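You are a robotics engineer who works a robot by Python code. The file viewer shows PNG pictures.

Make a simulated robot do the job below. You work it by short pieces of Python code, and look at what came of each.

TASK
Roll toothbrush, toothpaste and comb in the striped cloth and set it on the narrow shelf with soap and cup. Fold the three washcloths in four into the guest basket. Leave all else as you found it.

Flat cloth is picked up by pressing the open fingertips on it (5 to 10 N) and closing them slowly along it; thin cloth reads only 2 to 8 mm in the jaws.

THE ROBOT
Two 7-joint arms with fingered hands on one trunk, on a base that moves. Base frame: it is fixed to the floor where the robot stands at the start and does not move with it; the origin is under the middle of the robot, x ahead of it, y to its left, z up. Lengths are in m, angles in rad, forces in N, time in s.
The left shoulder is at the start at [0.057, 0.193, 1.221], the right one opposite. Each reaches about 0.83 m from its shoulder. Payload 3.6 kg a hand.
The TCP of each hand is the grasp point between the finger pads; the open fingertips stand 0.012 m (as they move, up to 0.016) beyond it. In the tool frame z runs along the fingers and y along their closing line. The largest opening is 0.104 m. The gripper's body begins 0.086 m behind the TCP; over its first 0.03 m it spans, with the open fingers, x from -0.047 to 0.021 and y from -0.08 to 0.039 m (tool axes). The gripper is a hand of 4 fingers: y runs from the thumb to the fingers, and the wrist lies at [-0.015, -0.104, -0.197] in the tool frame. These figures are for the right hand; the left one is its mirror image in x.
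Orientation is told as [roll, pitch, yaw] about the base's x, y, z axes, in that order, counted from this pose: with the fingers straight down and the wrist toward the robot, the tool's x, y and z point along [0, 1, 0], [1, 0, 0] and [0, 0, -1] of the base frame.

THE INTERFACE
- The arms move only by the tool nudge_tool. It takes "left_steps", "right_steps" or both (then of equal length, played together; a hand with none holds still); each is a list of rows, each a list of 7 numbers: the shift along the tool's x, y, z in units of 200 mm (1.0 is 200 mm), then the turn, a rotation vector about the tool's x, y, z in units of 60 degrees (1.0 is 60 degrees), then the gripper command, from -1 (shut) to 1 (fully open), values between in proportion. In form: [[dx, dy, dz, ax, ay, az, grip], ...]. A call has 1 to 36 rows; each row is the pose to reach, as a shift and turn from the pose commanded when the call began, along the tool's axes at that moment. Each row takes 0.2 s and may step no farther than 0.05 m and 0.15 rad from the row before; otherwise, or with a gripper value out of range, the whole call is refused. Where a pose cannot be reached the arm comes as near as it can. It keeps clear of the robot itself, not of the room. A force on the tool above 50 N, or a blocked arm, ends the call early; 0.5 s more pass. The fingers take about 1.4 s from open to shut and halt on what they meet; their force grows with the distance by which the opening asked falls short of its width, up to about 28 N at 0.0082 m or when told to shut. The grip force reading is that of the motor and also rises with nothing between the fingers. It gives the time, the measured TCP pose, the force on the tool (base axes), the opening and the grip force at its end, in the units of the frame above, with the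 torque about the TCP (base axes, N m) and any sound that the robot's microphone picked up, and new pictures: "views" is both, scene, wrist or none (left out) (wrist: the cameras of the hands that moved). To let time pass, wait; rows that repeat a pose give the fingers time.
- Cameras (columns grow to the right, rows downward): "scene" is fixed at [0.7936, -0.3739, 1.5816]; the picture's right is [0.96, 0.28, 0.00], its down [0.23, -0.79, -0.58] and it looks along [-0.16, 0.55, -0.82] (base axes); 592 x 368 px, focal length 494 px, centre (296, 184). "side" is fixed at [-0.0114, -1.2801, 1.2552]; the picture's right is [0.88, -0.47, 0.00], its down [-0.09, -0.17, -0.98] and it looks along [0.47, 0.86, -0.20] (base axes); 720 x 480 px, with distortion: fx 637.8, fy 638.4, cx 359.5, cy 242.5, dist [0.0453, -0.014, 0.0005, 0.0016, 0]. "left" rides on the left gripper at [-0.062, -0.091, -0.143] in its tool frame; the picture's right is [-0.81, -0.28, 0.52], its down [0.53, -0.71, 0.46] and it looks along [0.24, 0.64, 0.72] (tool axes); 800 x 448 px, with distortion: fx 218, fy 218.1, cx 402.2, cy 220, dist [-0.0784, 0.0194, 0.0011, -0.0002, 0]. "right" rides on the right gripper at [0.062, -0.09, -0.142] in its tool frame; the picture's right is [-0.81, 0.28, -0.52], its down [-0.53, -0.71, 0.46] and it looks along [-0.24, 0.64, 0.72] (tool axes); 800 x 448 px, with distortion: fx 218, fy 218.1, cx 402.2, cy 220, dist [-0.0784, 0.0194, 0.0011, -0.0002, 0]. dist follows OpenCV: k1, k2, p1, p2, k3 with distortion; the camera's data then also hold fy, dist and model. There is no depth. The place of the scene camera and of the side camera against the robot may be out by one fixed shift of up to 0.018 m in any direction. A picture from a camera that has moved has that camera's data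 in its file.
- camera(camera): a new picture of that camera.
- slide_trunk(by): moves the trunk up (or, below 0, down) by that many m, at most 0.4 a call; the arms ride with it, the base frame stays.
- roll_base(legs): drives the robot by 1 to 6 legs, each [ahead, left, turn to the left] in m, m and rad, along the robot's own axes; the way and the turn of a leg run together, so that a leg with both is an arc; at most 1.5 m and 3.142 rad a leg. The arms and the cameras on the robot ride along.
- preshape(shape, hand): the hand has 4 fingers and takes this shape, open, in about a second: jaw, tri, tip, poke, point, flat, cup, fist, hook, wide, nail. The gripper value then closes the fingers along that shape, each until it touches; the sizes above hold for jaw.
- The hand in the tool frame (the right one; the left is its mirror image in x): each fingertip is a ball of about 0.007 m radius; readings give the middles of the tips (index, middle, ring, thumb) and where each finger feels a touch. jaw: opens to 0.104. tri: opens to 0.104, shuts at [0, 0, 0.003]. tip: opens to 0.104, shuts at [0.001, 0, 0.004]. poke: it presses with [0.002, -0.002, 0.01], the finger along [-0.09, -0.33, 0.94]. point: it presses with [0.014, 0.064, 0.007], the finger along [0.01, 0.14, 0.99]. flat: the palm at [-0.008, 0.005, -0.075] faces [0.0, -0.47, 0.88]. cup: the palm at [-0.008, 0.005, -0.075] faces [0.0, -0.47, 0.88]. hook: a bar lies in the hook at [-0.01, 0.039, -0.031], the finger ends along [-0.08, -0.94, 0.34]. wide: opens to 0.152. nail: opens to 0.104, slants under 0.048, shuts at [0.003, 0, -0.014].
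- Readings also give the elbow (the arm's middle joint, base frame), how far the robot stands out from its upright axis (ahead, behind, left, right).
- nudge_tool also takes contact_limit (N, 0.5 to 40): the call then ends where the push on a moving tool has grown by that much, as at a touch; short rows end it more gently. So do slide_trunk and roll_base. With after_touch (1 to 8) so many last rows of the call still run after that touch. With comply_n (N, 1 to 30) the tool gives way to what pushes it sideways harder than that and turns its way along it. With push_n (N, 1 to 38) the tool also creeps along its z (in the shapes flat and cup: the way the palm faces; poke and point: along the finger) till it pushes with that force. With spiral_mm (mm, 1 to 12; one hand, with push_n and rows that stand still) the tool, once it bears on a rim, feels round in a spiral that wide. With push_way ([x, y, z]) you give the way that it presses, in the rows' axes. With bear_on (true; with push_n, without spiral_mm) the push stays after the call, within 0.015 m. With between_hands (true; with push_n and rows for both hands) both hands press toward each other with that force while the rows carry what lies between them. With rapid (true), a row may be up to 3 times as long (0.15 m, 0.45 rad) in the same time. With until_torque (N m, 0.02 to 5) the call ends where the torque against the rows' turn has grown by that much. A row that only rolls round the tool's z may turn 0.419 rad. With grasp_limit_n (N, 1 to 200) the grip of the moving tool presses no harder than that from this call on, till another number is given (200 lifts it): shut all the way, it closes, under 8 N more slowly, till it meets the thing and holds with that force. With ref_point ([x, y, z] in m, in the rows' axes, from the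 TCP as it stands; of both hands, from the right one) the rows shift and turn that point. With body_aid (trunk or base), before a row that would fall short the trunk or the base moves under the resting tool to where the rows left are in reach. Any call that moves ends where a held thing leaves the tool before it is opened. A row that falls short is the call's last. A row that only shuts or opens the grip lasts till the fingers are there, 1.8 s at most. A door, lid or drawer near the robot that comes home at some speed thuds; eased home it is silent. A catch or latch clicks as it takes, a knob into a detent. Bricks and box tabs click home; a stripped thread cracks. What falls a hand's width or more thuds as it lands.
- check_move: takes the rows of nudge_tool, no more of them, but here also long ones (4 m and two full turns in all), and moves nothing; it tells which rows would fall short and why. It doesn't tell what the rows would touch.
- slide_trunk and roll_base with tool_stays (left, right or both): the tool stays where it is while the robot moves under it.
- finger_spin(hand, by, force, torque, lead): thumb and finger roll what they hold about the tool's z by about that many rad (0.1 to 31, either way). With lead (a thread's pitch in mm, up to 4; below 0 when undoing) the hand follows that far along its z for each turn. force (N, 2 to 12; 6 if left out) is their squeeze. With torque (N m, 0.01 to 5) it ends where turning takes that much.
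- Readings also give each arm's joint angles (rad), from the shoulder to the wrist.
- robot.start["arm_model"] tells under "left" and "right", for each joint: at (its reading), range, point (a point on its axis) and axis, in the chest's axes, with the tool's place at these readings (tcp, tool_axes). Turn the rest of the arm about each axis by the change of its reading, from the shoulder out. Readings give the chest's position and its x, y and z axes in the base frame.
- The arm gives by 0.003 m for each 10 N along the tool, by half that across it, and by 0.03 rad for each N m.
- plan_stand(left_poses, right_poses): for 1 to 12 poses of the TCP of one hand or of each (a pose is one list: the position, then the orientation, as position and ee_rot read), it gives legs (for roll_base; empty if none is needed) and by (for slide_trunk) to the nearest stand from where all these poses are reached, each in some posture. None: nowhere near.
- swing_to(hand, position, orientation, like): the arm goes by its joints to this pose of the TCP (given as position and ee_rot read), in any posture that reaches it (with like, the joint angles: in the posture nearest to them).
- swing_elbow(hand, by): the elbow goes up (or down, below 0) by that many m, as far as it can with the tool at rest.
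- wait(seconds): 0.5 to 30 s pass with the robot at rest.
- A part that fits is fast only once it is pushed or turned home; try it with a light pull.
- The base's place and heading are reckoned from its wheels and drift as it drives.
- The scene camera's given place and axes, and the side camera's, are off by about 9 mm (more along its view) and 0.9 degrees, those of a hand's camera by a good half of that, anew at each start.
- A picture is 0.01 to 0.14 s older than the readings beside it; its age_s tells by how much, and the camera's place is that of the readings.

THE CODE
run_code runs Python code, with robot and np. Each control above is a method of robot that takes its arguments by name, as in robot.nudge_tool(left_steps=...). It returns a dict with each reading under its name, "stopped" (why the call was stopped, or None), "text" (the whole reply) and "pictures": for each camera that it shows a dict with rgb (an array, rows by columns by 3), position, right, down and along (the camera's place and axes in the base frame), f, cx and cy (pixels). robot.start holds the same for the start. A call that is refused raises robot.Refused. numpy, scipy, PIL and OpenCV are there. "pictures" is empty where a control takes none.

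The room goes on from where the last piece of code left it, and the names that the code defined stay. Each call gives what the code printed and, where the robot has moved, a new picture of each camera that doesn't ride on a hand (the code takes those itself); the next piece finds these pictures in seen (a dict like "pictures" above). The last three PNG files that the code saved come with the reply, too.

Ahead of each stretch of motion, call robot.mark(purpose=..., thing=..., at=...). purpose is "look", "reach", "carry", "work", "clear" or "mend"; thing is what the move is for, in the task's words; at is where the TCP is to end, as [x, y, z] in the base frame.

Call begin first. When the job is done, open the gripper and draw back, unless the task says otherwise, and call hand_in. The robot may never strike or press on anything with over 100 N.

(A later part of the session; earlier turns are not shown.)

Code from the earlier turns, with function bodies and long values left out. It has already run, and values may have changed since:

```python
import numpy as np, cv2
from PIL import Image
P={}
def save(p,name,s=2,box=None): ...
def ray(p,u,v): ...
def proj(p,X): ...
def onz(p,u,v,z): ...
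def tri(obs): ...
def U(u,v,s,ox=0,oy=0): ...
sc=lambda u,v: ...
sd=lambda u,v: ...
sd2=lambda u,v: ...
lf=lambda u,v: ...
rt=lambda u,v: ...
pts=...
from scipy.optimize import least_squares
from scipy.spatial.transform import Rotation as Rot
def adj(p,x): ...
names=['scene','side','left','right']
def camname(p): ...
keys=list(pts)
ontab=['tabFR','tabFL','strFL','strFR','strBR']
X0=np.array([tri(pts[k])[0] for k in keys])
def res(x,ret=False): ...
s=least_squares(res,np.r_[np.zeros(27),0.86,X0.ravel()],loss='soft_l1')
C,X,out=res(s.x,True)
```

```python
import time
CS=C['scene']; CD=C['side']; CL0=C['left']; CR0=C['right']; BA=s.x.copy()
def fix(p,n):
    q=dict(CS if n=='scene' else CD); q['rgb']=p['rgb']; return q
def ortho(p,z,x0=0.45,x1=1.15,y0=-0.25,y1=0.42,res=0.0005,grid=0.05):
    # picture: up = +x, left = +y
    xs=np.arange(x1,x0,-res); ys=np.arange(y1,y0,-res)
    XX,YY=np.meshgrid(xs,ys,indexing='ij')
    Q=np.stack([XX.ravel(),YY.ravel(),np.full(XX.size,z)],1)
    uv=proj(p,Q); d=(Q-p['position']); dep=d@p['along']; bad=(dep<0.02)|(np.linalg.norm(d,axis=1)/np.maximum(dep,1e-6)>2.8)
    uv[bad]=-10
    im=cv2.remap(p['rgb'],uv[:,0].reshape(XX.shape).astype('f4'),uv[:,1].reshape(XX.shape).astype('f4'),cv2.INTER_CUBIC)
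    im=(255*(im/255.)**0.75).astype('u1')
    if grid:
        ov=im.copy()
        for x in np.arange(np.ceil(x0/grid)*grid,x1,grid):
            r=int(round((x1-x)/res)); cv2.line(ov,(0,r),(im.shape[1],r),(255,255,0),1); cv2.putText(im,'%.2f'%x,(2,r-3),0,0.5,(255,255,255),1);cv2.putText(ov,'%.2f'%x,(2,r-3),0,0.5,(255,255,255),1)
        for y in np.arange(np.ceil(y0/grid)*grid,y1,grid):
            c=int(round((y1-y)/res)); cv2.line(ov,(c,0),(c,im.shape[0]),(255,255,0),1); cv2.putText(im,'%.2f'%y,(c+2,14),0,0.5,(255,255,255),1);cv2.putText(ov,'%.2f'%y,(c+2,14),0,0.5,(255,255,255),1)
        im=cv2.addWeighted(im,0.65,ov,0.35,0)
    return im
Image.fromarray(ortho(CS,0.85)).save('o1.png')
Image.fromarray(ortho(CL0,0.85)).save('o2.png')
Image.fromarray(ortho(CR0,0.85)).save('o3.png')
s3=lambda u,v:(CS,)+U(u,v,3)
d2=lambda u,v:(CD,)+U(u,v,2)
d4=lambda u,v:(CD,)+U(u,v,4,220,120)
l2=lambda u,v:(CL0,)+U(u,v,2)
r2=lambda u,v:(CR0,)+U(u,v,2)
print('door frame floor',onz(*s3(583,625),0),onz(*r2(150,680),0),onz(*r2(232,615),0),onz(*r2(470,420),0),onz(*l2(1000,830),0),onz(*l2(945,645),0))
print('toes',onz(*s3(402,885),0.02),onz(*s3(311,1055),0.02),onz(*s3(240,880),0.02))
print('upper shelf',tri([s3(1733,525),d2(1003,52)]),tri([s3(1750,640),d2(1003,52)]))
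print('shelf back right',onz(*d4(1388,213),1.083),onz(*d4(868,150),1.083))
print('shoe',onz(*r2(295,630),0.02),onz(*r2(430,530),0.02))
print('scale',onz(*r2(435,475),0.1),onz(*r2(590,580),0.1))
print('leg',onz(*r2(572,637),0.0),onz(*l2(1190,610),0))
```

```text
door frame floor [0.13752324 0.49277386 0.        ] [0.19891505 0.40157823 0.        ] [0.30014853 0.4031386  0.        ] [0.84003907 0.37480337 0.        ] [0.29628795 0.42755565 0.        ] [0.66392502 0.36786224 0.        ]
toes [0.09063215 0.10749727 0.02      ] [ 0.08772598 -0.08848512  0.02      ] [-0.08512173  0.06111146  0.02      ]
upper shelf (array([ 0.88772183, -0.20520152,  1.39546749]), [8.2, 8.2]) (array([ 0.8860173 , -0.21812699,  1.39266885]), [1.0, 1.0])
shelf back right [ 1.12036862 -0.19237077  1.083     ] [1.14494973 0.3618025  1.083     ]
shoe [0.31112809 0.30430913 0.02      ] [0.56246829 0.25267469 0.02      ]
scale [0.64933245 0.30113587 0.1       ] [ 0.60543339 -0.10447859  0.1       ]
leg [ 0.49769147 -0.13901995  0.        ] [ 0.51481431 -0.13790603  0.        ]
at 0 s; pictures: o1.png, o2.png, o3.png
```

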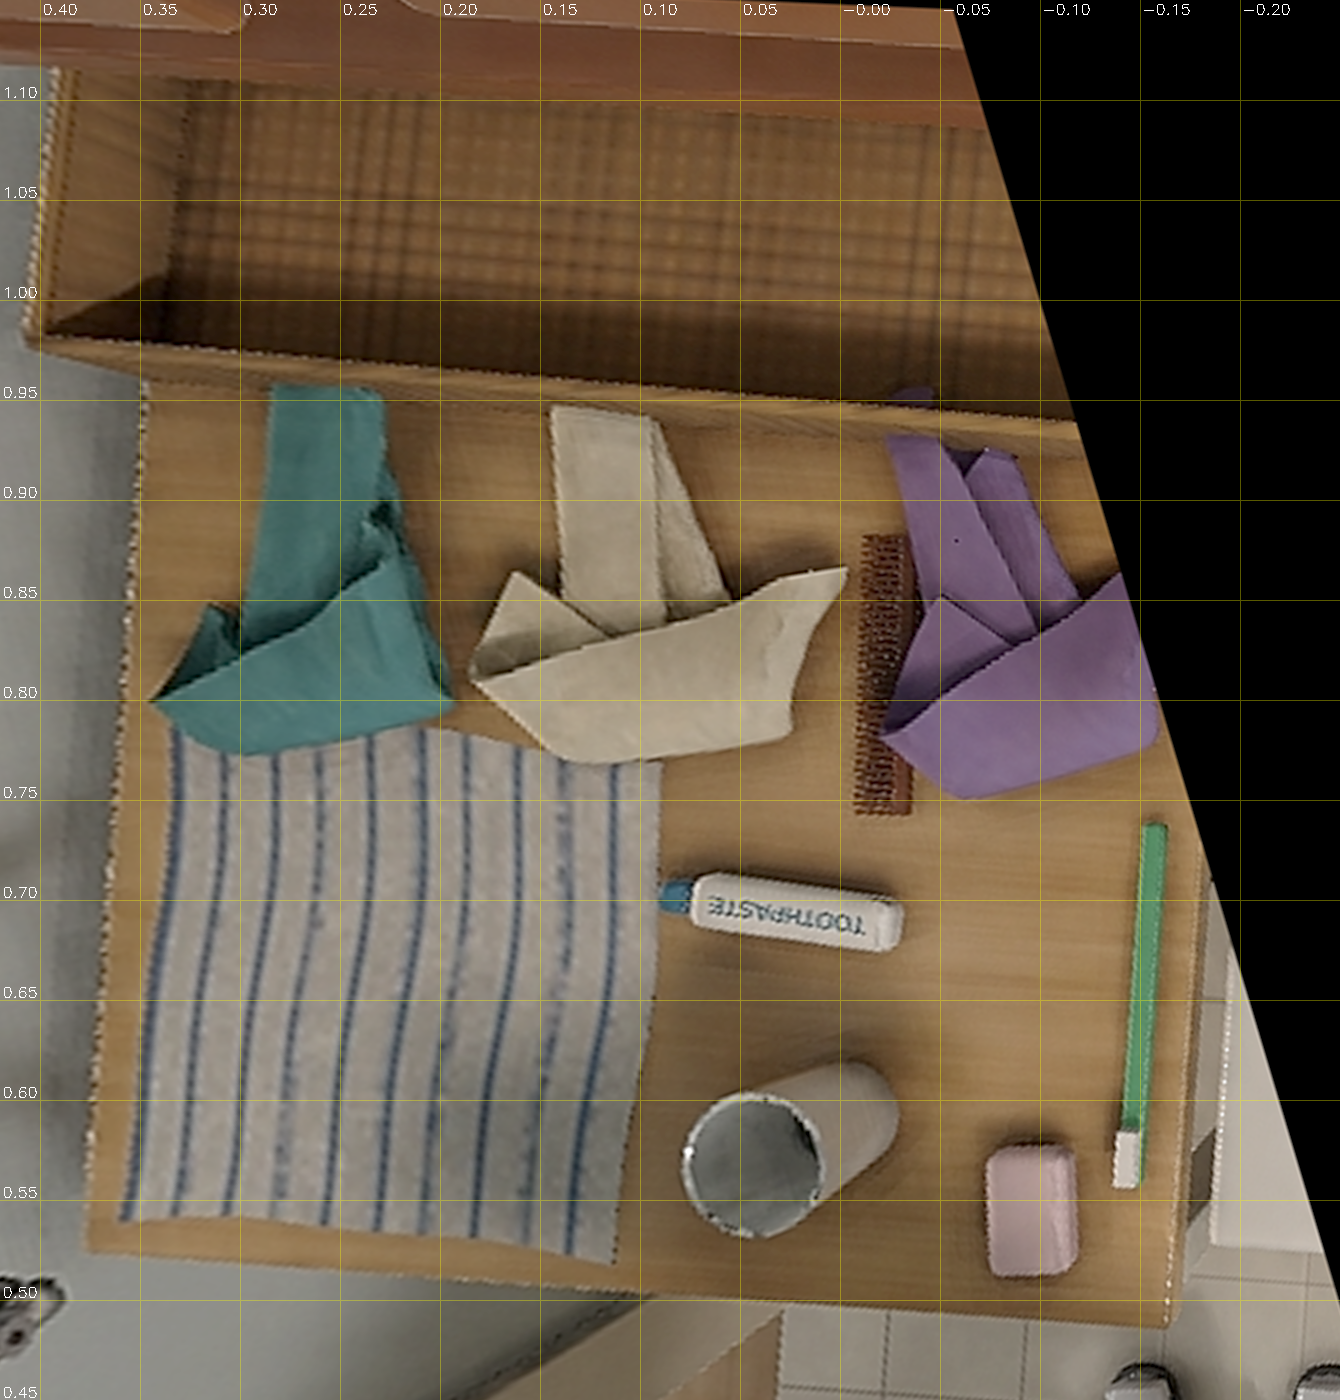

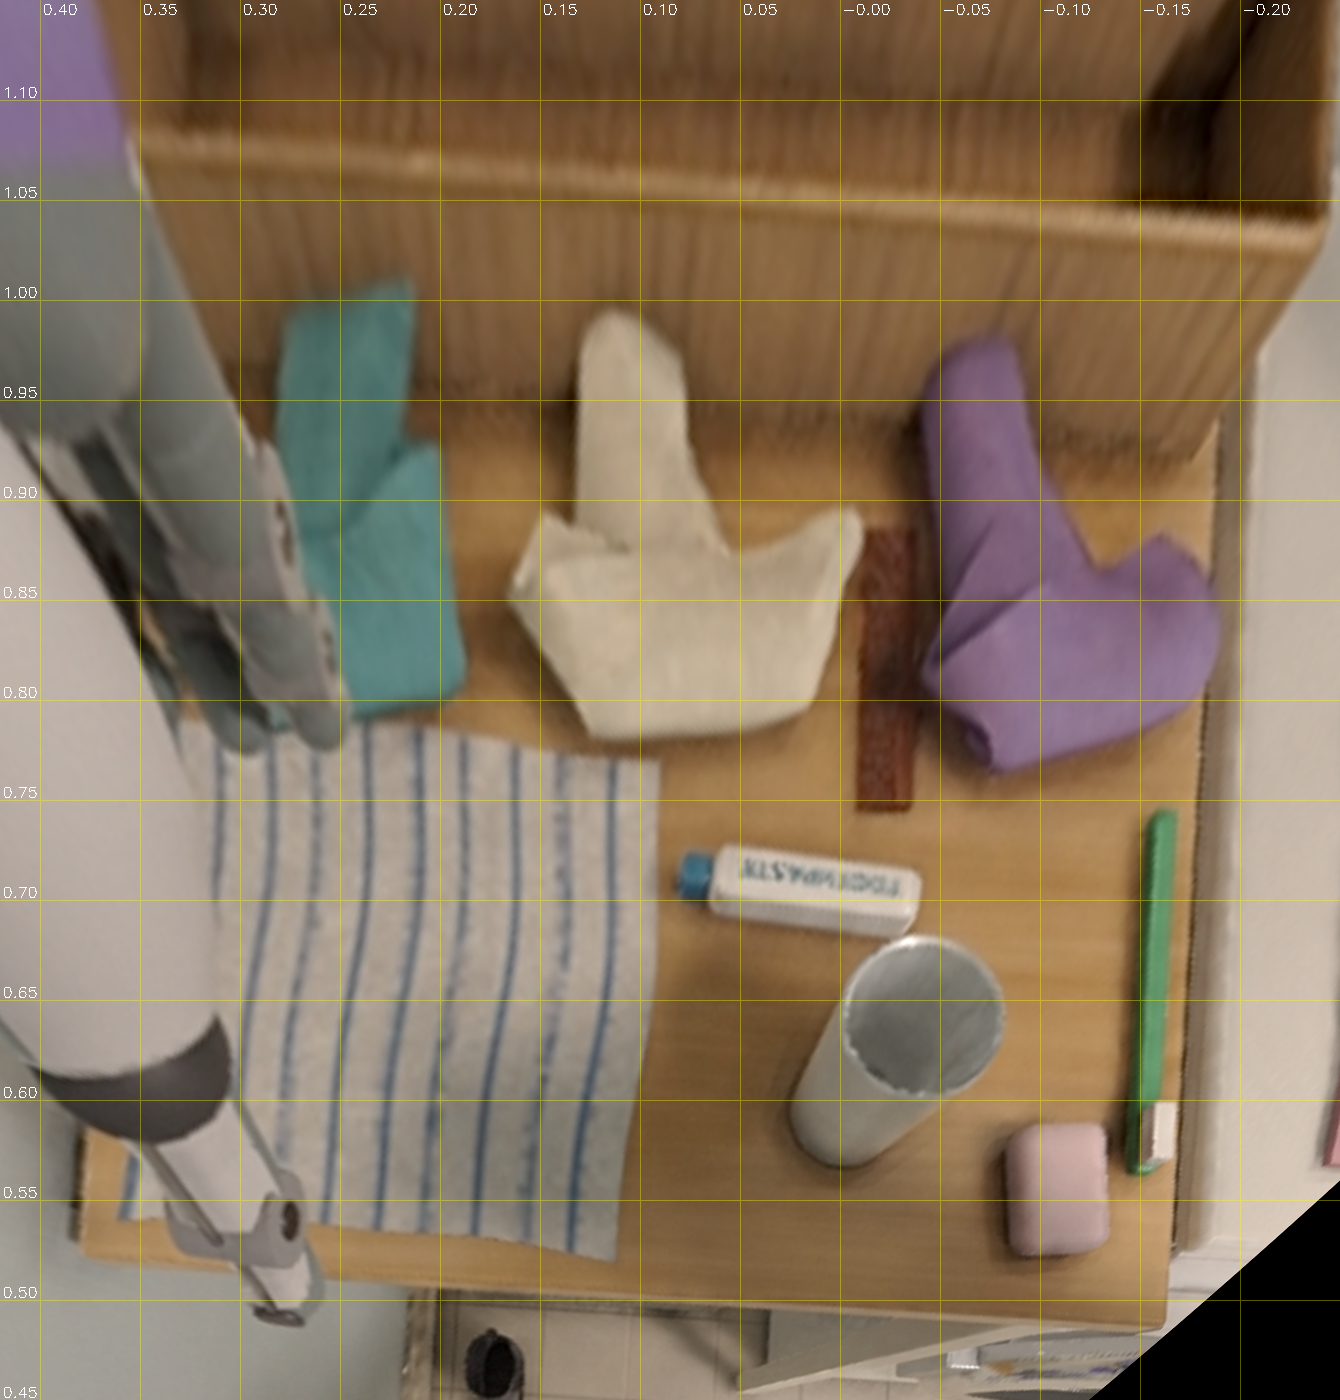

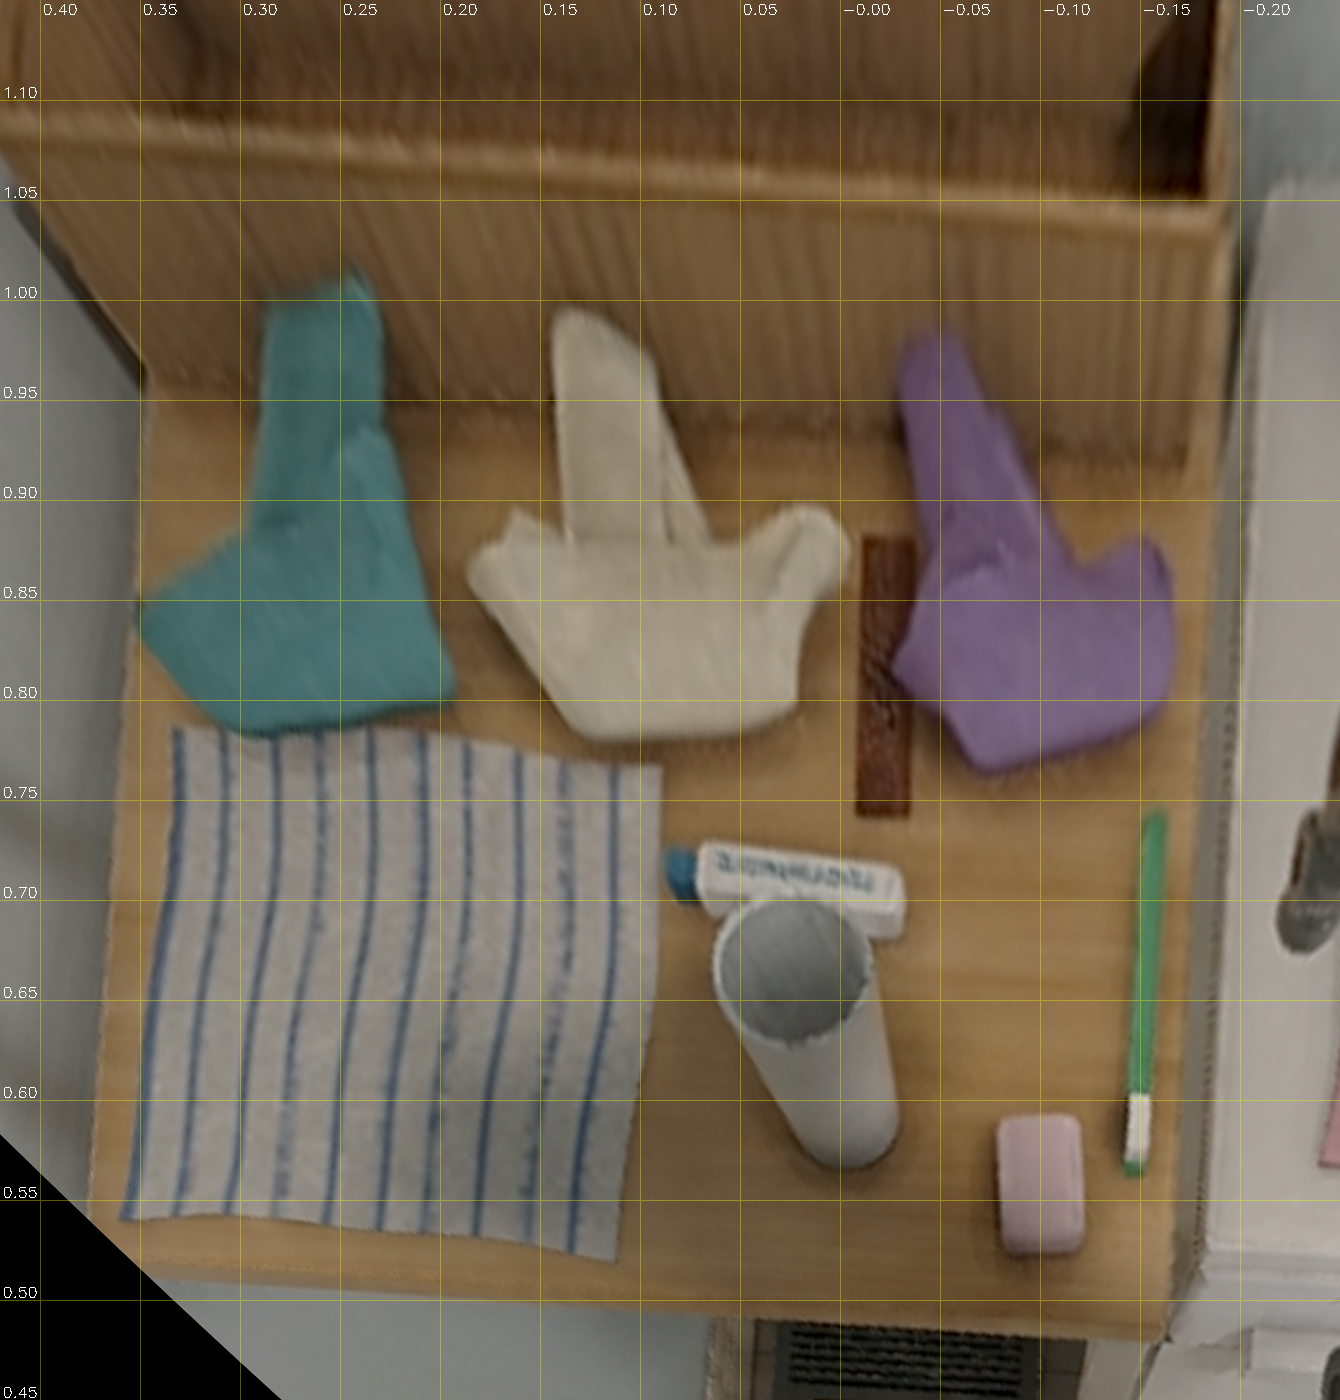

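```python
R0=np.array([[0,1,0],[1,0,0],[0,0,-1.]]).T
def RM(r=0,p=0,y=0): return Rot.from_euler('xyz',[r,p,y],degrees=True).as_matrix()@R0
def Rrpy(e): return Rot.from_euler('xyz',e).as_matrix()@R0
def rpy(R): return Rot.from_matrix(R@R0.T).as_euler('xyz')
AM=robot.start['arm_model']
def fk(h,q,chest=None):
    m=AM[h]; R=np.eye(3); t=np.zeros(3); pts=[]; ax=[]
    for i in range(7):
        a=np.array(m['axis'][i]); a/=np.linalg.norm(a); p=np.array(m['point'][i])
        pts.append(R@p+t); ax.append(R@a)
        Ri=Rot.from_rotvec(a*(q[i]-m['at'][i])).as_matrix()
        t=R@(p-Ri@p)+t; R=R@Ri
    tcp=R@np.array(m['tcp'])+t; Rt=R@np.array(m['tool_axes']).T
    pts=np.array(pts); ax=np.array(ax)
    if chest is not None:
        cp,cR=chest; return cR@tcp+cp,cR@Rt,pts@cR.T+cp,ax@cR.T
    return tcp,Rt,pts,ax
ST=dict(robot.start)
def chest(): return np.array(ST['chest position']),np.array(ST['chest axes']).T
def iktrack(h,q,poses,ch,qref=None,k=0.0):
    rg=np.array(AM[h]['range']); q=np.array(q,float); out=[]
    for p,R in poses:
        for it in range(40):
            t,Rt,pts,ax=fk(h,q,ch)
            e=np.r_[p-t,0.3*Rot.from_matrix(R@Rt.T).as_rotvec()]
            J=np.vstack([np.cross(ax,t-pts).T,0.3*ax.T])
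            w=np.ones(7)
            for _ in range(3):
                Jw=J*w; Ji=(Jw.T@np.linalg.inv(Jw@Jw.T+1e-5*np.eye(6)))*w[:,None]
                dq=Ji@e
                if qref is not None and it==0: dq+=(np.eye(7)-Ji@J)@(k*(qref-q))
                lim=((q+dq<rg[:,0])&(q<=rg[:,0]+1e-6))|((q+dq>rg[:,1])&(q>=rg[:,1]-1e-6))
                if not lim.any(): break
                w[lim]=1e-4
            q=np.clip(q+dq*min(1,0.3/max(1e-9,abs(dq).max())),rg[:,0],rg[:,1])
            if np.linalg.norm(e)<2e-4 and it>0: break
        out.append((q.copy(),np.linalg.norm(e),pts.copy()))
    return out
def cur(h): return np.array(ST[h+'_position']),Rrpy(ST[h+'_ee_rot'])
def lerp(a,b,n):
    rv=Rot.from_matrix(b[1]@a[1].T).as_rotvec()
    return [(a[0]+(b[0]-a[0])*s,Rot.from_rotvec(rv*s).as_matrix()@a[1]) for s in np.arange(1,n+1)/n]
def row(base,p,R,g):
    return list(np.r_[base[1].T@(p-base[0])/0.2,Rot.from_matrix(base[1].T@R).as_rotvec()/(np.pi/3),g].astype(float))
def chk(h,poses,shift=np.zeros(3)):
    b=cur(h); rows=[row(b,np.array(p)-shift,R,1) for p,R in poses]
    r=robot.check_move(**{h+'_steps':rows}); return r
print(fk('left',ST['left_joint angles'],chest())[2].round(3))
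r=chk('left',[((0.6,0.1,0.95),RM(0,0,-45)),((0.79,-0.02,0.86),RM(0,0,-90))],np.array([0.25,-0.05,0]))
print(r)
r=chk('left',[((0.6,0.3,0.95),RM(0,0,0)),((0.55,0.3,0.86),RM(0,0,0))],np.array([0.25,-0.05,0]))
print(r['text'])
print(robot.plan_stand(left_poses=[[1.07,0.2,1.11,0,-0.7,0],[1.03,0.23,0.88,0,-0.35,0]],right_poses=[[1.06,-0.1,1.14,0,-0.7,0],[1.01,-0.08,0.88,0,-0.35,0]]))
```

```text
[[0.056 0.125 1.222]
 [0.056 0.193 1.222]
 [0.115 0.229 1.158]
 [0.274 0.306 1.026]
 [0.338 0.279 1.093]
 [0.419 0.208 1.257]
 [0.452 0.208 1.213]]
{'stopped': None, 'text': 'every row is in reach\nleft fingertips at the last pose, as now bent (base frame): [[0.534, -0.029, 0.859], [0.551, -0.03, 0.858], [0.568, -0.031, 0.862], [0.54, 0.088, 0.86]]', 'every row is in reach': '', 'left fingertips at the last pose, as now bent (base frame)': [[0.534, -0.029, 0.859], [0.551, -0.03, 0.858], [0.568, -0.031, 0.862], [0.54, 0.088, 0.86]], 'pictures': {}}
every row is in reach
left fingertips at the last pose, as now bent (base frame): [[0.358, 0.343, 0.859], [0.359, 0.36, 0.858], [0.36, 0.377, 0.862], [0.241, 0.349, 0.859]]
{'stopped': None, 'text': 'legs: [[0.225, 0.0, 0.0]]\nby: -0.1', 'legs': [[0.225, 0.0, 0.0]], 'by': -0.1, 'pictures': {}}
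at 0 s; pictures: scene, side
```

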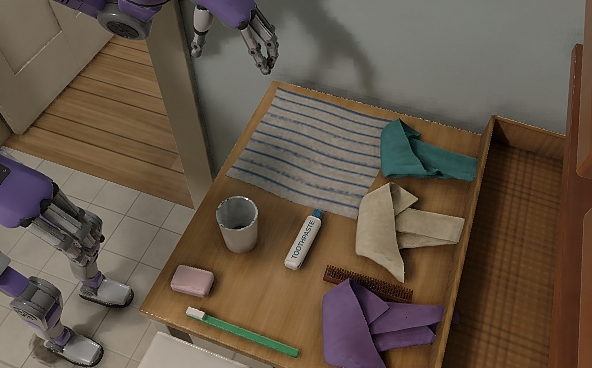

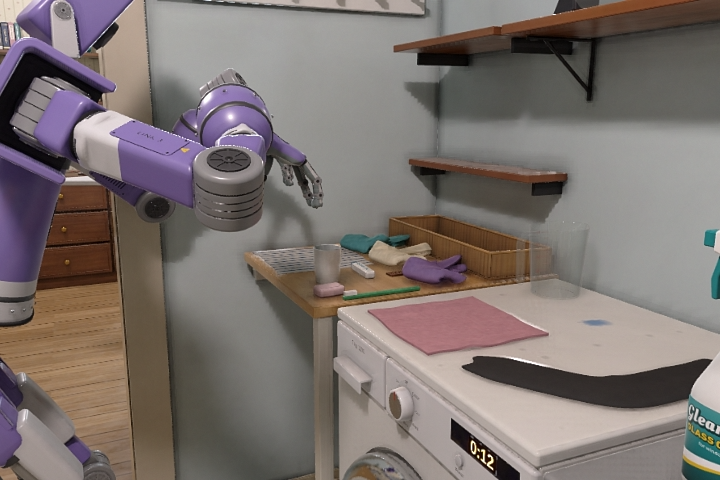

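```python
def chk2(L,Rr,shift=np.zeros(3)):
    bl=cur('left'); br=cur('right')
    r=robot.check_move(left_steps=[row(bl,np.array(p)-shift,R,1) for p,R in L],right_steps=[row(br,np.array(p)-shift,R,1) for p,R in Rr])
    return '\n'.join(l for l in r['text'].split('\n') if 'fingertips' not in l)
for sh in [np.array([0.2,-0.05,0]),np.array([0.15,0.0,0])]:
  for sp in [0.18,0.16,0.14,0.12]:
    L=[((0.57,0.30,0.9),RM(0,0,0)),((0.57,0.30,0.86),RM(0,-30,0)),((0.66,0.30,0.87),RM(0,55,0))]
    Rr=[((p[0],0.30-sp,p[2]),R) for p,R in L]
    print(sh,sp,chk2(L,Rr,sh))
for sh in [np.array([0.2,-0.05,0]),np.array([0.2,-0.1,0]),np.array([0.15,0.0,0])]:
    cp,cR=chest(); ch=(cp+sh,cR)
    a=(cur('left')[0]+sh,cur('left')[1]); q=ST['left_joint angles']
    for b in [((0.70,0.03,0.86),RM(0,0,0)),((0.63,0.22,0.87),RM()),((0.79,-0.02,0.86),RM(0,0,-90)),((0.63,0.22,0.87),RM()),((0.57,0.3,0.86),RM()),((0.66,0.3,0.87),RM(0,55,0))]:
        b=(np.array(b[0]),b[1]); o=iktrack('left',q,lerp(a,b,10),ch); q=o[-1][0]; a=b
        print(sh,b[0],q.round(2),round(o[-1][1],4),'elbow',o[-1][2][3].round(3))
```

```text
[ 0.2  -0.05  0.  ] 0.18 right hand would fall short: row 3 (row 3: joint 2 at its end (1 is at the shoulder); short by 0.009 m and 0.14 rad; the last pose is in reach with the trunk moved by -0.1 m; with body_aid the robot looks for a place from which the rows are in reach)
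[ 0.2  -0.05  0.  ] 0.16 right hand would fall short: row 3 (row 3: joint 2 at its end (1 is at the shoulder); short by 0.013 m and 0.209 rad; the last pose is in reach with the trunk moved by -0.35 m; with body_aid the robot looks for a place from which the rows are in reach)
[ 0.2  -0.05  0.  ] 0.14 right hand would fall short: row 2, 3 (row 2: joint 2, 5 at its end (1 is at the shoulder); short by 0.004 m and 0.052 rad; no clear posture reaches the last pose from here; it does with the base 0.071 m ahead and 0.071 to the left; it does with the tool turned by [0.209, -0.367, -0.297] rad about the base axes; with body_aid the robot looks for a place from which the rows are in reach)
[ 0.2  -0.05  0.  ] 0.12 right hand would fall short: row 2, 3 (row 2: joint 2, 5 at its end (1 is at the shoulder); short by 0.01 m and 0.14 rad; no clear posture reaches the last pose from here; it does with the base 0.071 m ahead and 0.071 to the left and the trunk moved by -0.3; with body_aid the robot looks for a place from which the rows are in reach)
[0.15 0.   0.  ] 0.18 right hand would fall short: row 3 (row 3: joint 2 at its end (1 is at the shoulder); short by 0.012 m and 0.175 rad; the last pose is in reach with the trunk moved by -0.15 m; with body_aid the robot looks for a place from which the rows are in reach)
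[0.15 0.   0.  ] 0.16 right hand would fall short: row 3 (row 3: joint 2 at its end (1 is at the shoulder); short by 0.014 m and 0.227 rad; the last pose is in reach with the trunk moved by -0.3 m; with body_aid the robot looks for a place from which the rows are in reach)
[0.15 0.   0.  ] 0.14 right hand would fall short: row 3 (row 3: joint 2 at its end (1 is at the shoulder); short by 0.018 m and 0.279 rad; no clear posture reaches the last pose from here; it does with the base 0.071 m ahead and 0.071 to the left and the trunk moved by -0.15; it does with the tool turned by [0.209, -0.367, -0.297] rad about the base axes; with body_aid the robot looks for a place from which the rows are in reach)
[0.15 0.   0.  ] 0.12 right hand would fall short: row 3 (row 3: joint 2 at its end (1 is at the shoulder); short by 0.021 m and 0.332 rad; no clear posture reaches the last pose from here; it does with the base 0.071 m ahead and 0.071 to the left and the trunk moved by -0.15; with body_aid the robot looks for a place from which the rows are in reach)
[ 0.2  -0.05  0.  ] [0.7  0.03 0.86] [ 0.75  0.25 -0.56  1.93  0.05 -1.55  0.6 ] 0.0 elbow [0.385 0.207 0.943]
[ 0.2  -0.05  0.  ] [0.63 0.22 0.87] [ 0.35  0.72 -0.08  2.2   0.48 -1.36  0.47] 0.0 elbow [0.272 0.348 0.985]
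[ 0.2  -0.05  0.  ] [ 0.79 -0.02  0.86] [ 1.4   0.15 -0.72  0.79  1.27 -1.38 -1.25] 0.0 elbow [0.529 0.172 1.071]
[ 0.2  -0.05  0.  ] [0.63 0.22 0.87] [ 0.38  0.88 -0.2   2.2   0.51 -1.28  0.62] 0.0 elbow [0.28  0.379 1.017]
[ 0.2  -0.05  0.  ] [0.57 0.3  0.86] [-0.18  1.03  0.26  2.23  0.67 -0.98  0.53] 0.0 elbow [0.195 0.415 1.078]
[ 0.2  -0.05  0.  ] [0.66 0.3  0.87] [ 1.3   0.65 -0.68  0.99  0.94 -1.92  0.1 ] 0.0001 elbow [0.472 0.318 1.077]
[ 0.2 -0.1  0. ] [0.7  0.03 0.86] [ 0.7   0.34 -0.44  1.97  0.14 -1.51  0.53] 0.0 elbow [0.369 0.185 0.944]
[ 0.2 -0.1  0. ] [0.63 0.22 0.87] [ 0.27  0.76  0.08  2.13  0.6  -1.28  0.34] 0.0 elbow [0.255 0.31  0.995]
[ 0.2 -0.1  0. ] [ 0.79 -0.02  0.86] [ 1.37  0.24 -0.67  0.83  1.29 -1.44 -1.31] 0.0002 elbow [0.523 0.149 1.067]
[ 0.2 -0.1  0. ] [0.63 0.22 0.87] [ 0.26  0.93 -0.03  2.13  0.63 -1.18  0.5 ] 0.0 elbow [0.259 0.343 1.032]
[ 0.2 -0.1  0. ] [0.57 0.3  0.86] [-0.23  0.97  0.41  2.11  0.84 -0.95  0.29] 0.0 elbow [0.18  0.358 1.072]
[ 0.2 -0.1  0. ] [0.66 0.3  0.87] [ 1.35  0.68 -0.69  0.83  0.9  -1.87 -0.06] 0.0001 elbow [0.476 0.275 1.091]
[0.15 0.   0.  ] [0.7  0.03 0.86] [ 0.92  0.12 -0.63  1.66  0.02 -1.49  0.64] 0.0 elbow [0.38  0.214 0.962]
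[0.15 0.   0.  ] [0.63 0.22 0.87] [ 0.59  0.59 -0.28  2.07  0.37 -1.43  0.49] 0.0 elbow [0.284 0.359 0.968]
[0.15 0.   0.  ] [ 0.79 -0.02  0.86] [ 1.68 -0.17 -0.68  0.03  1.26 -1.25 -1.57] 0.0345 elbow [0.5   0.149 1.121]
[0.15 0.   0.  ] [0.63 0.22 0.87] [ 1.67  0.16 -2.55  0.03  2.77 -1.   -0.27] 0.2101 elbow [0.495 0.227 1.106]
[0.15 0.   0.  ] [0.57 0.3  0.86] [ 1.55  0.48 -2.2   0.03  2.86 -1.09 -0.77] 0.2312 elbow [0.462 0.316 1.088]
[0.15 0.   0.  ] [0.66 0.3  0.87] [ 1.72  0.22 -2.57  0.03  2.55 -1.62 -0.2 ] 0.0097 elbow [0.498 0.245 1.12 ]
at 0 s; pictures: scene, side
```

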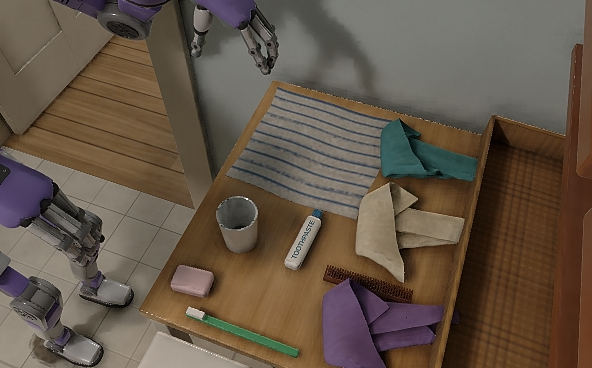

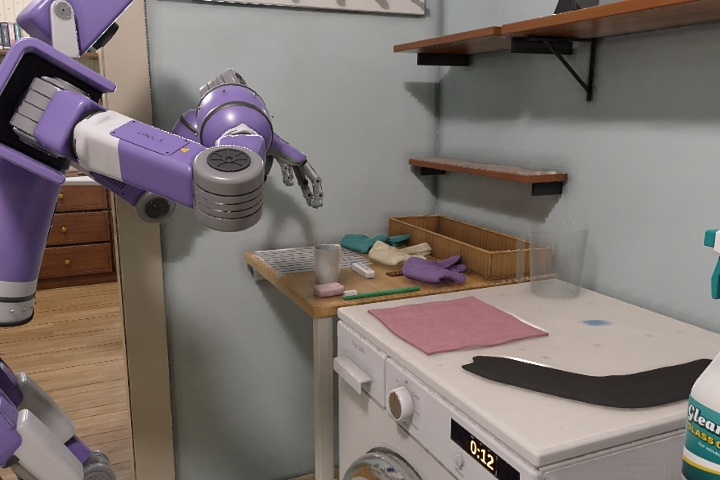

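```python
def Rz(d): return Rot.from_euler('z',d,degrees=True).as_matrix()
def standchest(x,y,hd):
    cp,cR=np.array(robot.start['chest position']),np.array(robot.start['chest axes']).T
    return (Rz(hd)@cp+np.array([x,y,0]),Rz(hd)@cR)
ch=standchest(0.21,-0.08,15)
q0=np.array(ST['right_joint angles'])
qun=np.array([1.431,0.895,-0.796,2.407,0.927,-1.833,1.143])
a=fk('right',qun,ch)[:2]
q=qun
seq=[((0.78,-0.03,1.0),RM(0,0,88)),((0.78,-0.02,0.86),RM(0,0,88)),((0.7,0.1,1.0),RM(0,0,45)),((0.64,0.225,0.87),RM(0,0,-4)),((0.65,0.1,1.0),RM(0,0,0)),((0.70,0.03,0.86),RM(0,0,-4)),((0.65,-0.152,0.86),RM(0,0,86)),((0.56,0.14,0.86),RM(0,0,10)),((0.68,0.13,0.88),RM(0,40,10))]
Q=[]
for b in seq:
    b=(np.array(b[0]),b[1]); o=iktrack('right',q,lerp(a,b,10),ch); q=o[-1][0]; a=b; Q.append(q)
    print(b[0],q.round(2),round(o[-1][1],4),'elbow',o[-1][2][3].round(3))
for s_ in np.linspace(0,1,11):
    t,R,pp,_=fk('right',q0+(Q[0]-q0)*s_,ch); print(t.round(2),'wrist',pp[5].round(2),'elb',pp[3].round(2))
print('left',fk('left',ST['left_joint angles'],ch)[0].round(3),fk('left',ST['left_joint angles'],ch)[2].round(3))
```

```text
[ 0.78 -0.03  1.  ] [ 1.52  0.59 -0.89  1.43  1.49 -1.37 -0.62] 0.0 elbow [ 0.598 -0.335  1.118]
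[ 0.78 -0.02  0.86] [ 1.32  0.51 -0.95  1.25  1.42 -1.14 -0.82] 0.0 elbow [ 0.575 -0.317  1.062]
[0.7 0.1 1. ] [ 1.47  0.31 -1.03  1.8   0.73 -1.5   0.66] 0.0 elbow [ 0.597 -0.249  1.087]
[0.64  0.225 0.87 ] [ 1.31 -0.32 -1.26  1.12  0.11 -1.7   1.52] 0.0 elbow [ 0.505 -0.07   1.051]
[0.65 0.1  1.  ] [ 1.6   0.13 -1.28  1.85  0.58 -2.01  1.61] 0.0 elbow [ 0.602 -0.187  1.115]
[0.7  0.03 0.86] [ 1.4   0.37 -1.42  1.77  0.39 -1.67  1.64] 0.0 elbow [ 0.583 -0.267  1.061]
[ 0.65  -0.152  0.86 ] [ 1.69  1.18 -1.79  1.97  1.66 -0.6  -0.64] 0.0 elbow [ 0.52  -0.483  1.175]
[0.56 0.14 0.86] [ 1.32  0.03 -1.53  1.8   0.28 -1.82  1.66] 0.0 elbow [ 0.548 -0.167  1.031]
[0.68 0.13 0.88] [ 1.54 -0.1  -1.12  0.84  0.97 -1.64  0.92] 0.0 elbow [ 0.574 -0.121  1.104]
[ 0.67 -0.12  1.06] wrist [ 0.57 -0.16  1.26] elb [ 0.56 -0.42  1.13]
[ 0.61 -0.04  1.07] wrist [ 0.59 -0.16  1.26] elb [ 0.56 -0.42  1.13]
[0.56 0.02 1.13] wrist [ 0.62 -0.15  1.26] elb [ 0.57 -0.41  1.13]
[0.56 0.05 1.22] wrist [ 0.64 -0.15  1.25] elb [ 0.57 -0.4   1.12]
[0.61 0.06 1.32] wrist [ 0.67 -0.15  1.25] elb [ 0.58 -0.39  1.12]
[0.72 0.04 1.36] wrist [ 0.69 -0.14  1.24] elb [ 0.58 -0.38  1.12]
[0.84 0.02 1.34] wrist [ 0.71 -0.14  1.24] elb [ 0.58 -0.37  1.12]
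[ 0.92 -0.01  1.25] wrist [ 0.73 -0.14  1.23] elb [ 0.59 -0.36  1.12]
[ 0.93 -0.02  1.14] wrist [ 0.75 -0.14  1.22] elb [ 0.59 -0.35  1.12]
[ 0.87 -0.03  1.04] wrist [ 0.77 -0.14  1.21] elb [ 0.59 -0.34  1.12]
[ 0.78 -0.03  1.  ] wrist [ 0.79 -0.13  1.2 ] elb [ 0.6  -0.33  1.12]
left [0.665 0.242 1.06 ] [[0.232 0.056 1.222]
 [0.214 0.121 1.222]
 [0.262 0.171 1.158]
 [0.395 0.286 1.026]
 [0.464 0.277 1.093]
 [0.561 0.229 1.257]
 [0.593 0.238 1.213]]
at 0 s; pictures: none, as the robot has not moved
```

```python
def tostand(p,R,st):
    # pose as seen if the robot stood at st, expressed for the robot as it stands now
    x,y,h=ST['robot x, y, heading']; Rn=Rz(np.degrees(h))@Rz(-st[2])
    return Rn@(np.array(p)-[st[0],st[1],0])+[x,y,0],Rn@R
def chks(st,L=None,Rr=None):
    kw={}
    if L: kw['left_steps']=[row(cur('left'),*tostand(p,R,st),1) for p,R in L]
    if Rr: kw['right_steps']=[row(cur('right'),*tostand(p,R,st),1) for p,R in Rr]
    r=robot.check_move(**kw)
    return '\n'.join(l for l in r['text'].split('\n') if 'fingertips' not in l)
for st in [(0.26,-0.11,10),(0.25,-0.1,15),(0.24,-0.08,10)]:
    print(st)
    L=[((0.775,-0.02,0.95),RM(0,0,-91)),((0.775,-0.02,0.86),RM(0,0,-91)),((0.64,0.2,0.87),RM(0,0,-4)),((0.70,0.03,0.86),RM(0,0,-4)),((0.65,-0.152,0.86),RM(0,0,-94))]
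    Rr=[((0.62,-0.40,1.06),RM(0,0,10))]*5
    print(chks(st,L,Rr))
    for yw in [0,25,45]:
        L=[((0.57,0.30,0.92),RM(0,0,0)),((0.57,0.30,0.86),RM(0,0,0)),((0.62,0.30,0.93),RM(0,20,0)),((0.69,0.29,0.87),RM(0,40,0))]
        Rr=[((0.55,0.14,0.92),RM(0,0,yw)),((0.55,0.14,0.86),RM(0,0,yw)),((0.61,0.135,0.93),Rot.from_euler('y',20,degrees=True).as_matrix()@RM(0,0,yw)),((0.68,0.13,0.87),Rot.from_euler('y',40,degrees=True).as_matrix()@RM(0,0,yw))]
        print(yw,chks(st,L,Rr))
print('bottle',onz(*d2(1410,958),0.85),'jug',onz(*d4(1340,700),0.85))
```

```text
(0.26, -0.11, 10)
right hand would fall short: row 1, 2, 3, 4, 5 (row 1: joint 4 at its end (1 is at the shoulder); short by 0.168 m and 0.0 rad; the last pose is in reach with the trunk moved by 0.05 m; with body_aid the robot looks for a place from which the rows are in reach)
0 every row is in reach
25 every row is in reach
45 every row is in reach
(0.25, -0.1, 15)
right hand would fall short: row 1, 2, 3, 4, 5 (row 1: joint 4 at its end (1 is at the shoulder); short by 0.214 m and 0.07 rad; the last pose is in reach with the trunk moved by -0.05 m; with body_aid the robot looks for a place from which the rows are in reach)
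0 every row is in reach
25 every row is in reach
45 every row is in reach
(0.24, -0.08, 10)
right hand would fall short: row 1 (row 1: joint 4 at its end (1 is at the shoulder); short by 0.154 m and 0.0 rad; another posture of the arm reaches the last pose; with body_aid the robot looks for a place from which the rows are in reach)
0 every row is in reach
25 every row is in reach
45 every row is in reach
bottle [ 0.60428284 -0.90245654  0.85      ] jug [ 0.96104957 -0.333426    0.85      ]
at 0 s; pictures: scene, side
```

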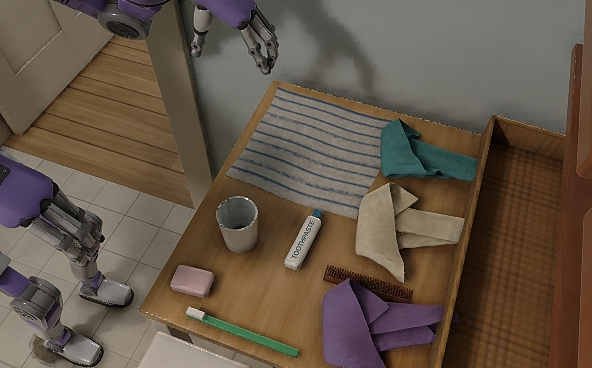

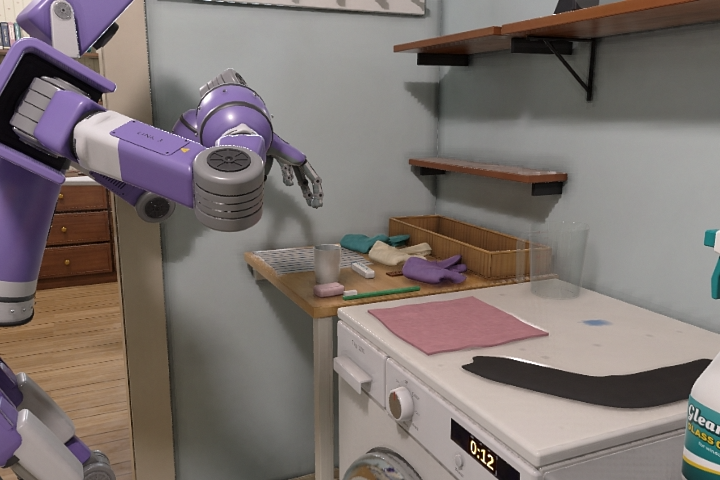

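```python
def upd(r):
    for k,v in r.items():
        if k not in('pictures',): ST[k]=v
    return r
def show(r,hs=('left','right')):
    print('t',r.get('clock'),'stopped:',r['stopped'])
    for h in hs:
        if h+'_position' in r:
            print(' ',h[0],r[h+'_position'],'rpy',np.degrees(r[h+'_ee_rot']).round(1),'F',r[h+'_ft_force'],'op',r[h+'_opening'],'gf',r[h+'_grasp_force'],'elb',r[h+'_elbow'],'q',np.round(r[h+'_joint angles'],2))
    known=('left_position','left_ee_rot','left_ft_force','left_wrist_torque','left_opening','left_grasp_force','left_shape','left_fingertips','left_joint','left_elbow','right_position','right_ee_rot','right_ft_force','right_wrist_torque','right_opening','right_grasp_force','right_shape','right_fingertips','right_joint','right_elbow','clock','trunk travel','robot x','stands out','chest')
    for l in r['text'].split('\n'):
        if not l.startswith(known): print('  |',l)
def leg_to(x,y,hd):
    x0,y0,h0=ST['robot x, y, heading']; th=np.radians(hd)-h0
    D=Rz(-np.degrees(h0))[:2,:2]@np.array([x-x0,y-y0])
    V=np.eye(2) if abs(th)<1e-4 else np.array([[np.sin(th),-(1-np.cos(th))],[1-np.cos(th),np.sin(th)]])/th
    return [float(v) for v in np.r_[np.linalg.solve(V,D),th]]
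lg=leg_to(0.26,-0.11,10); print(lg)
robot.mark(purpose='reach',thing='comb',at=[0.742,0.171,1.058])
t0=time.time()
r=upd(robot.roll_base(legs=[lg])); show(r); print(r['text']); print(time.time()-t0)
def cam(n):
    r=robot.camera(camera=n); p=r['pictures'][n]
    return fix(p,n) if n in('scene','side') else p
P1={n:cam(n) for n in names}
save(P1['left'],'left.png',2); save(P1['right'],'right.png',2)
```

```text
[0.24772814787031486, -0.13204275465638107, 0.17053292519943294]
t 6.4 stopped: stopped in leg 1: the robot was blocked (the scanner: something stands in the base's way); the commanded pose is now the measured one
  l [0.7202, 0.1629, 1.0594] rpy [-0.1 -0.1  8.2] F [-0.5, 0.0, -0.8] op 0.1036 gf 0.0 elb [0.458, 0.2395, 1.0271] q [ 1.14  0.39 -0.24  2.04  0.44 -2.    0.41]
  r [0.678, -0.1996, 1.0613] rpy [0.  0.1 8.2] F [-0.3, -0.6, 0.3] op 0.1035 gf 0.1 elb [0.5346, -0.4863, 1.1296] q [ 1.43  0.9  -0.8   2.41 -2.22  1.83 -2.  ]
  | stops so far: 1
  | stopped in leg 1: the robot was blocked (the scanner: something stands in the base's way); the commanded pose is now the measured one
clock: 6.4
left_position: [0.7202, 0.1629, 1.0594]
left_ee_rot: [-0.001, -0.001, 0.143]
left_ft_force: [-0.5, 0.0, -0.8]
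left_wrist_torque: [0.02, 0.03, 0.01]
left_opening: 0.1036
left_grasp_force: 0.0
left_shape: jaw
left_fingertips: [[-0.0057, 0.0573, 0.0038], [0.0107, 0.0598, 0.0035], [0.0273, 0.0599, 0.0003], [0.0, -0.0588, 0.0021]]
left_joint angles: [1.145, 0.391, -0.236, 2.04, 0.445, -2.004, 0.414]
left_elbow: [0.458, 0.2395, 1.0271]
right_position: [0.678, -0.1996, 1.0613]
right_ee_rot: [0.0, 0.001, 0.143]
right_ft_force: [-0.3, -0.6, 0.3]
right_wrist_torque: [0.01, 0.03, -0.01]
right_opening: 0.1035
right_grasp_force: 0.1
right_shape: jaw
right_fingertips: [[0.0061, 0.0578, 0.0029], [-0.0112, 0.0585, 0.0042], [-0.0282, 0.0592, -0.001], [0.0005, -0.0593, 0.0021]]
right_joint angles: [1.431, 0.895, -0.796, 2.407, -2.215, 1.833, -1.998]
right_elbow: [0.5346, -0.4863, 1.1296]
trunk travel left (down, up): [-0.451, 0.086]
robot x, y, heading: [0.2271, -0.0992, 0.141]
stands out: [0.6, 0.26, 0.373, 0.497]
chest position: [0.2682, -0.0962, 1.2288]
chest axes: [[0.9102, 0.1308, -0.393], [-0.1423, 0.9898, 0.0], [0.389, 0.0559, 0.9196]]
stops so far: 1
stopped in leg 1: the robot was blocked (the scanner: something stands in the base's way); the commanded pose is now the measured one
12.30303955078125
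at 6 s; pictures: scene, side, left.png, right.png
```

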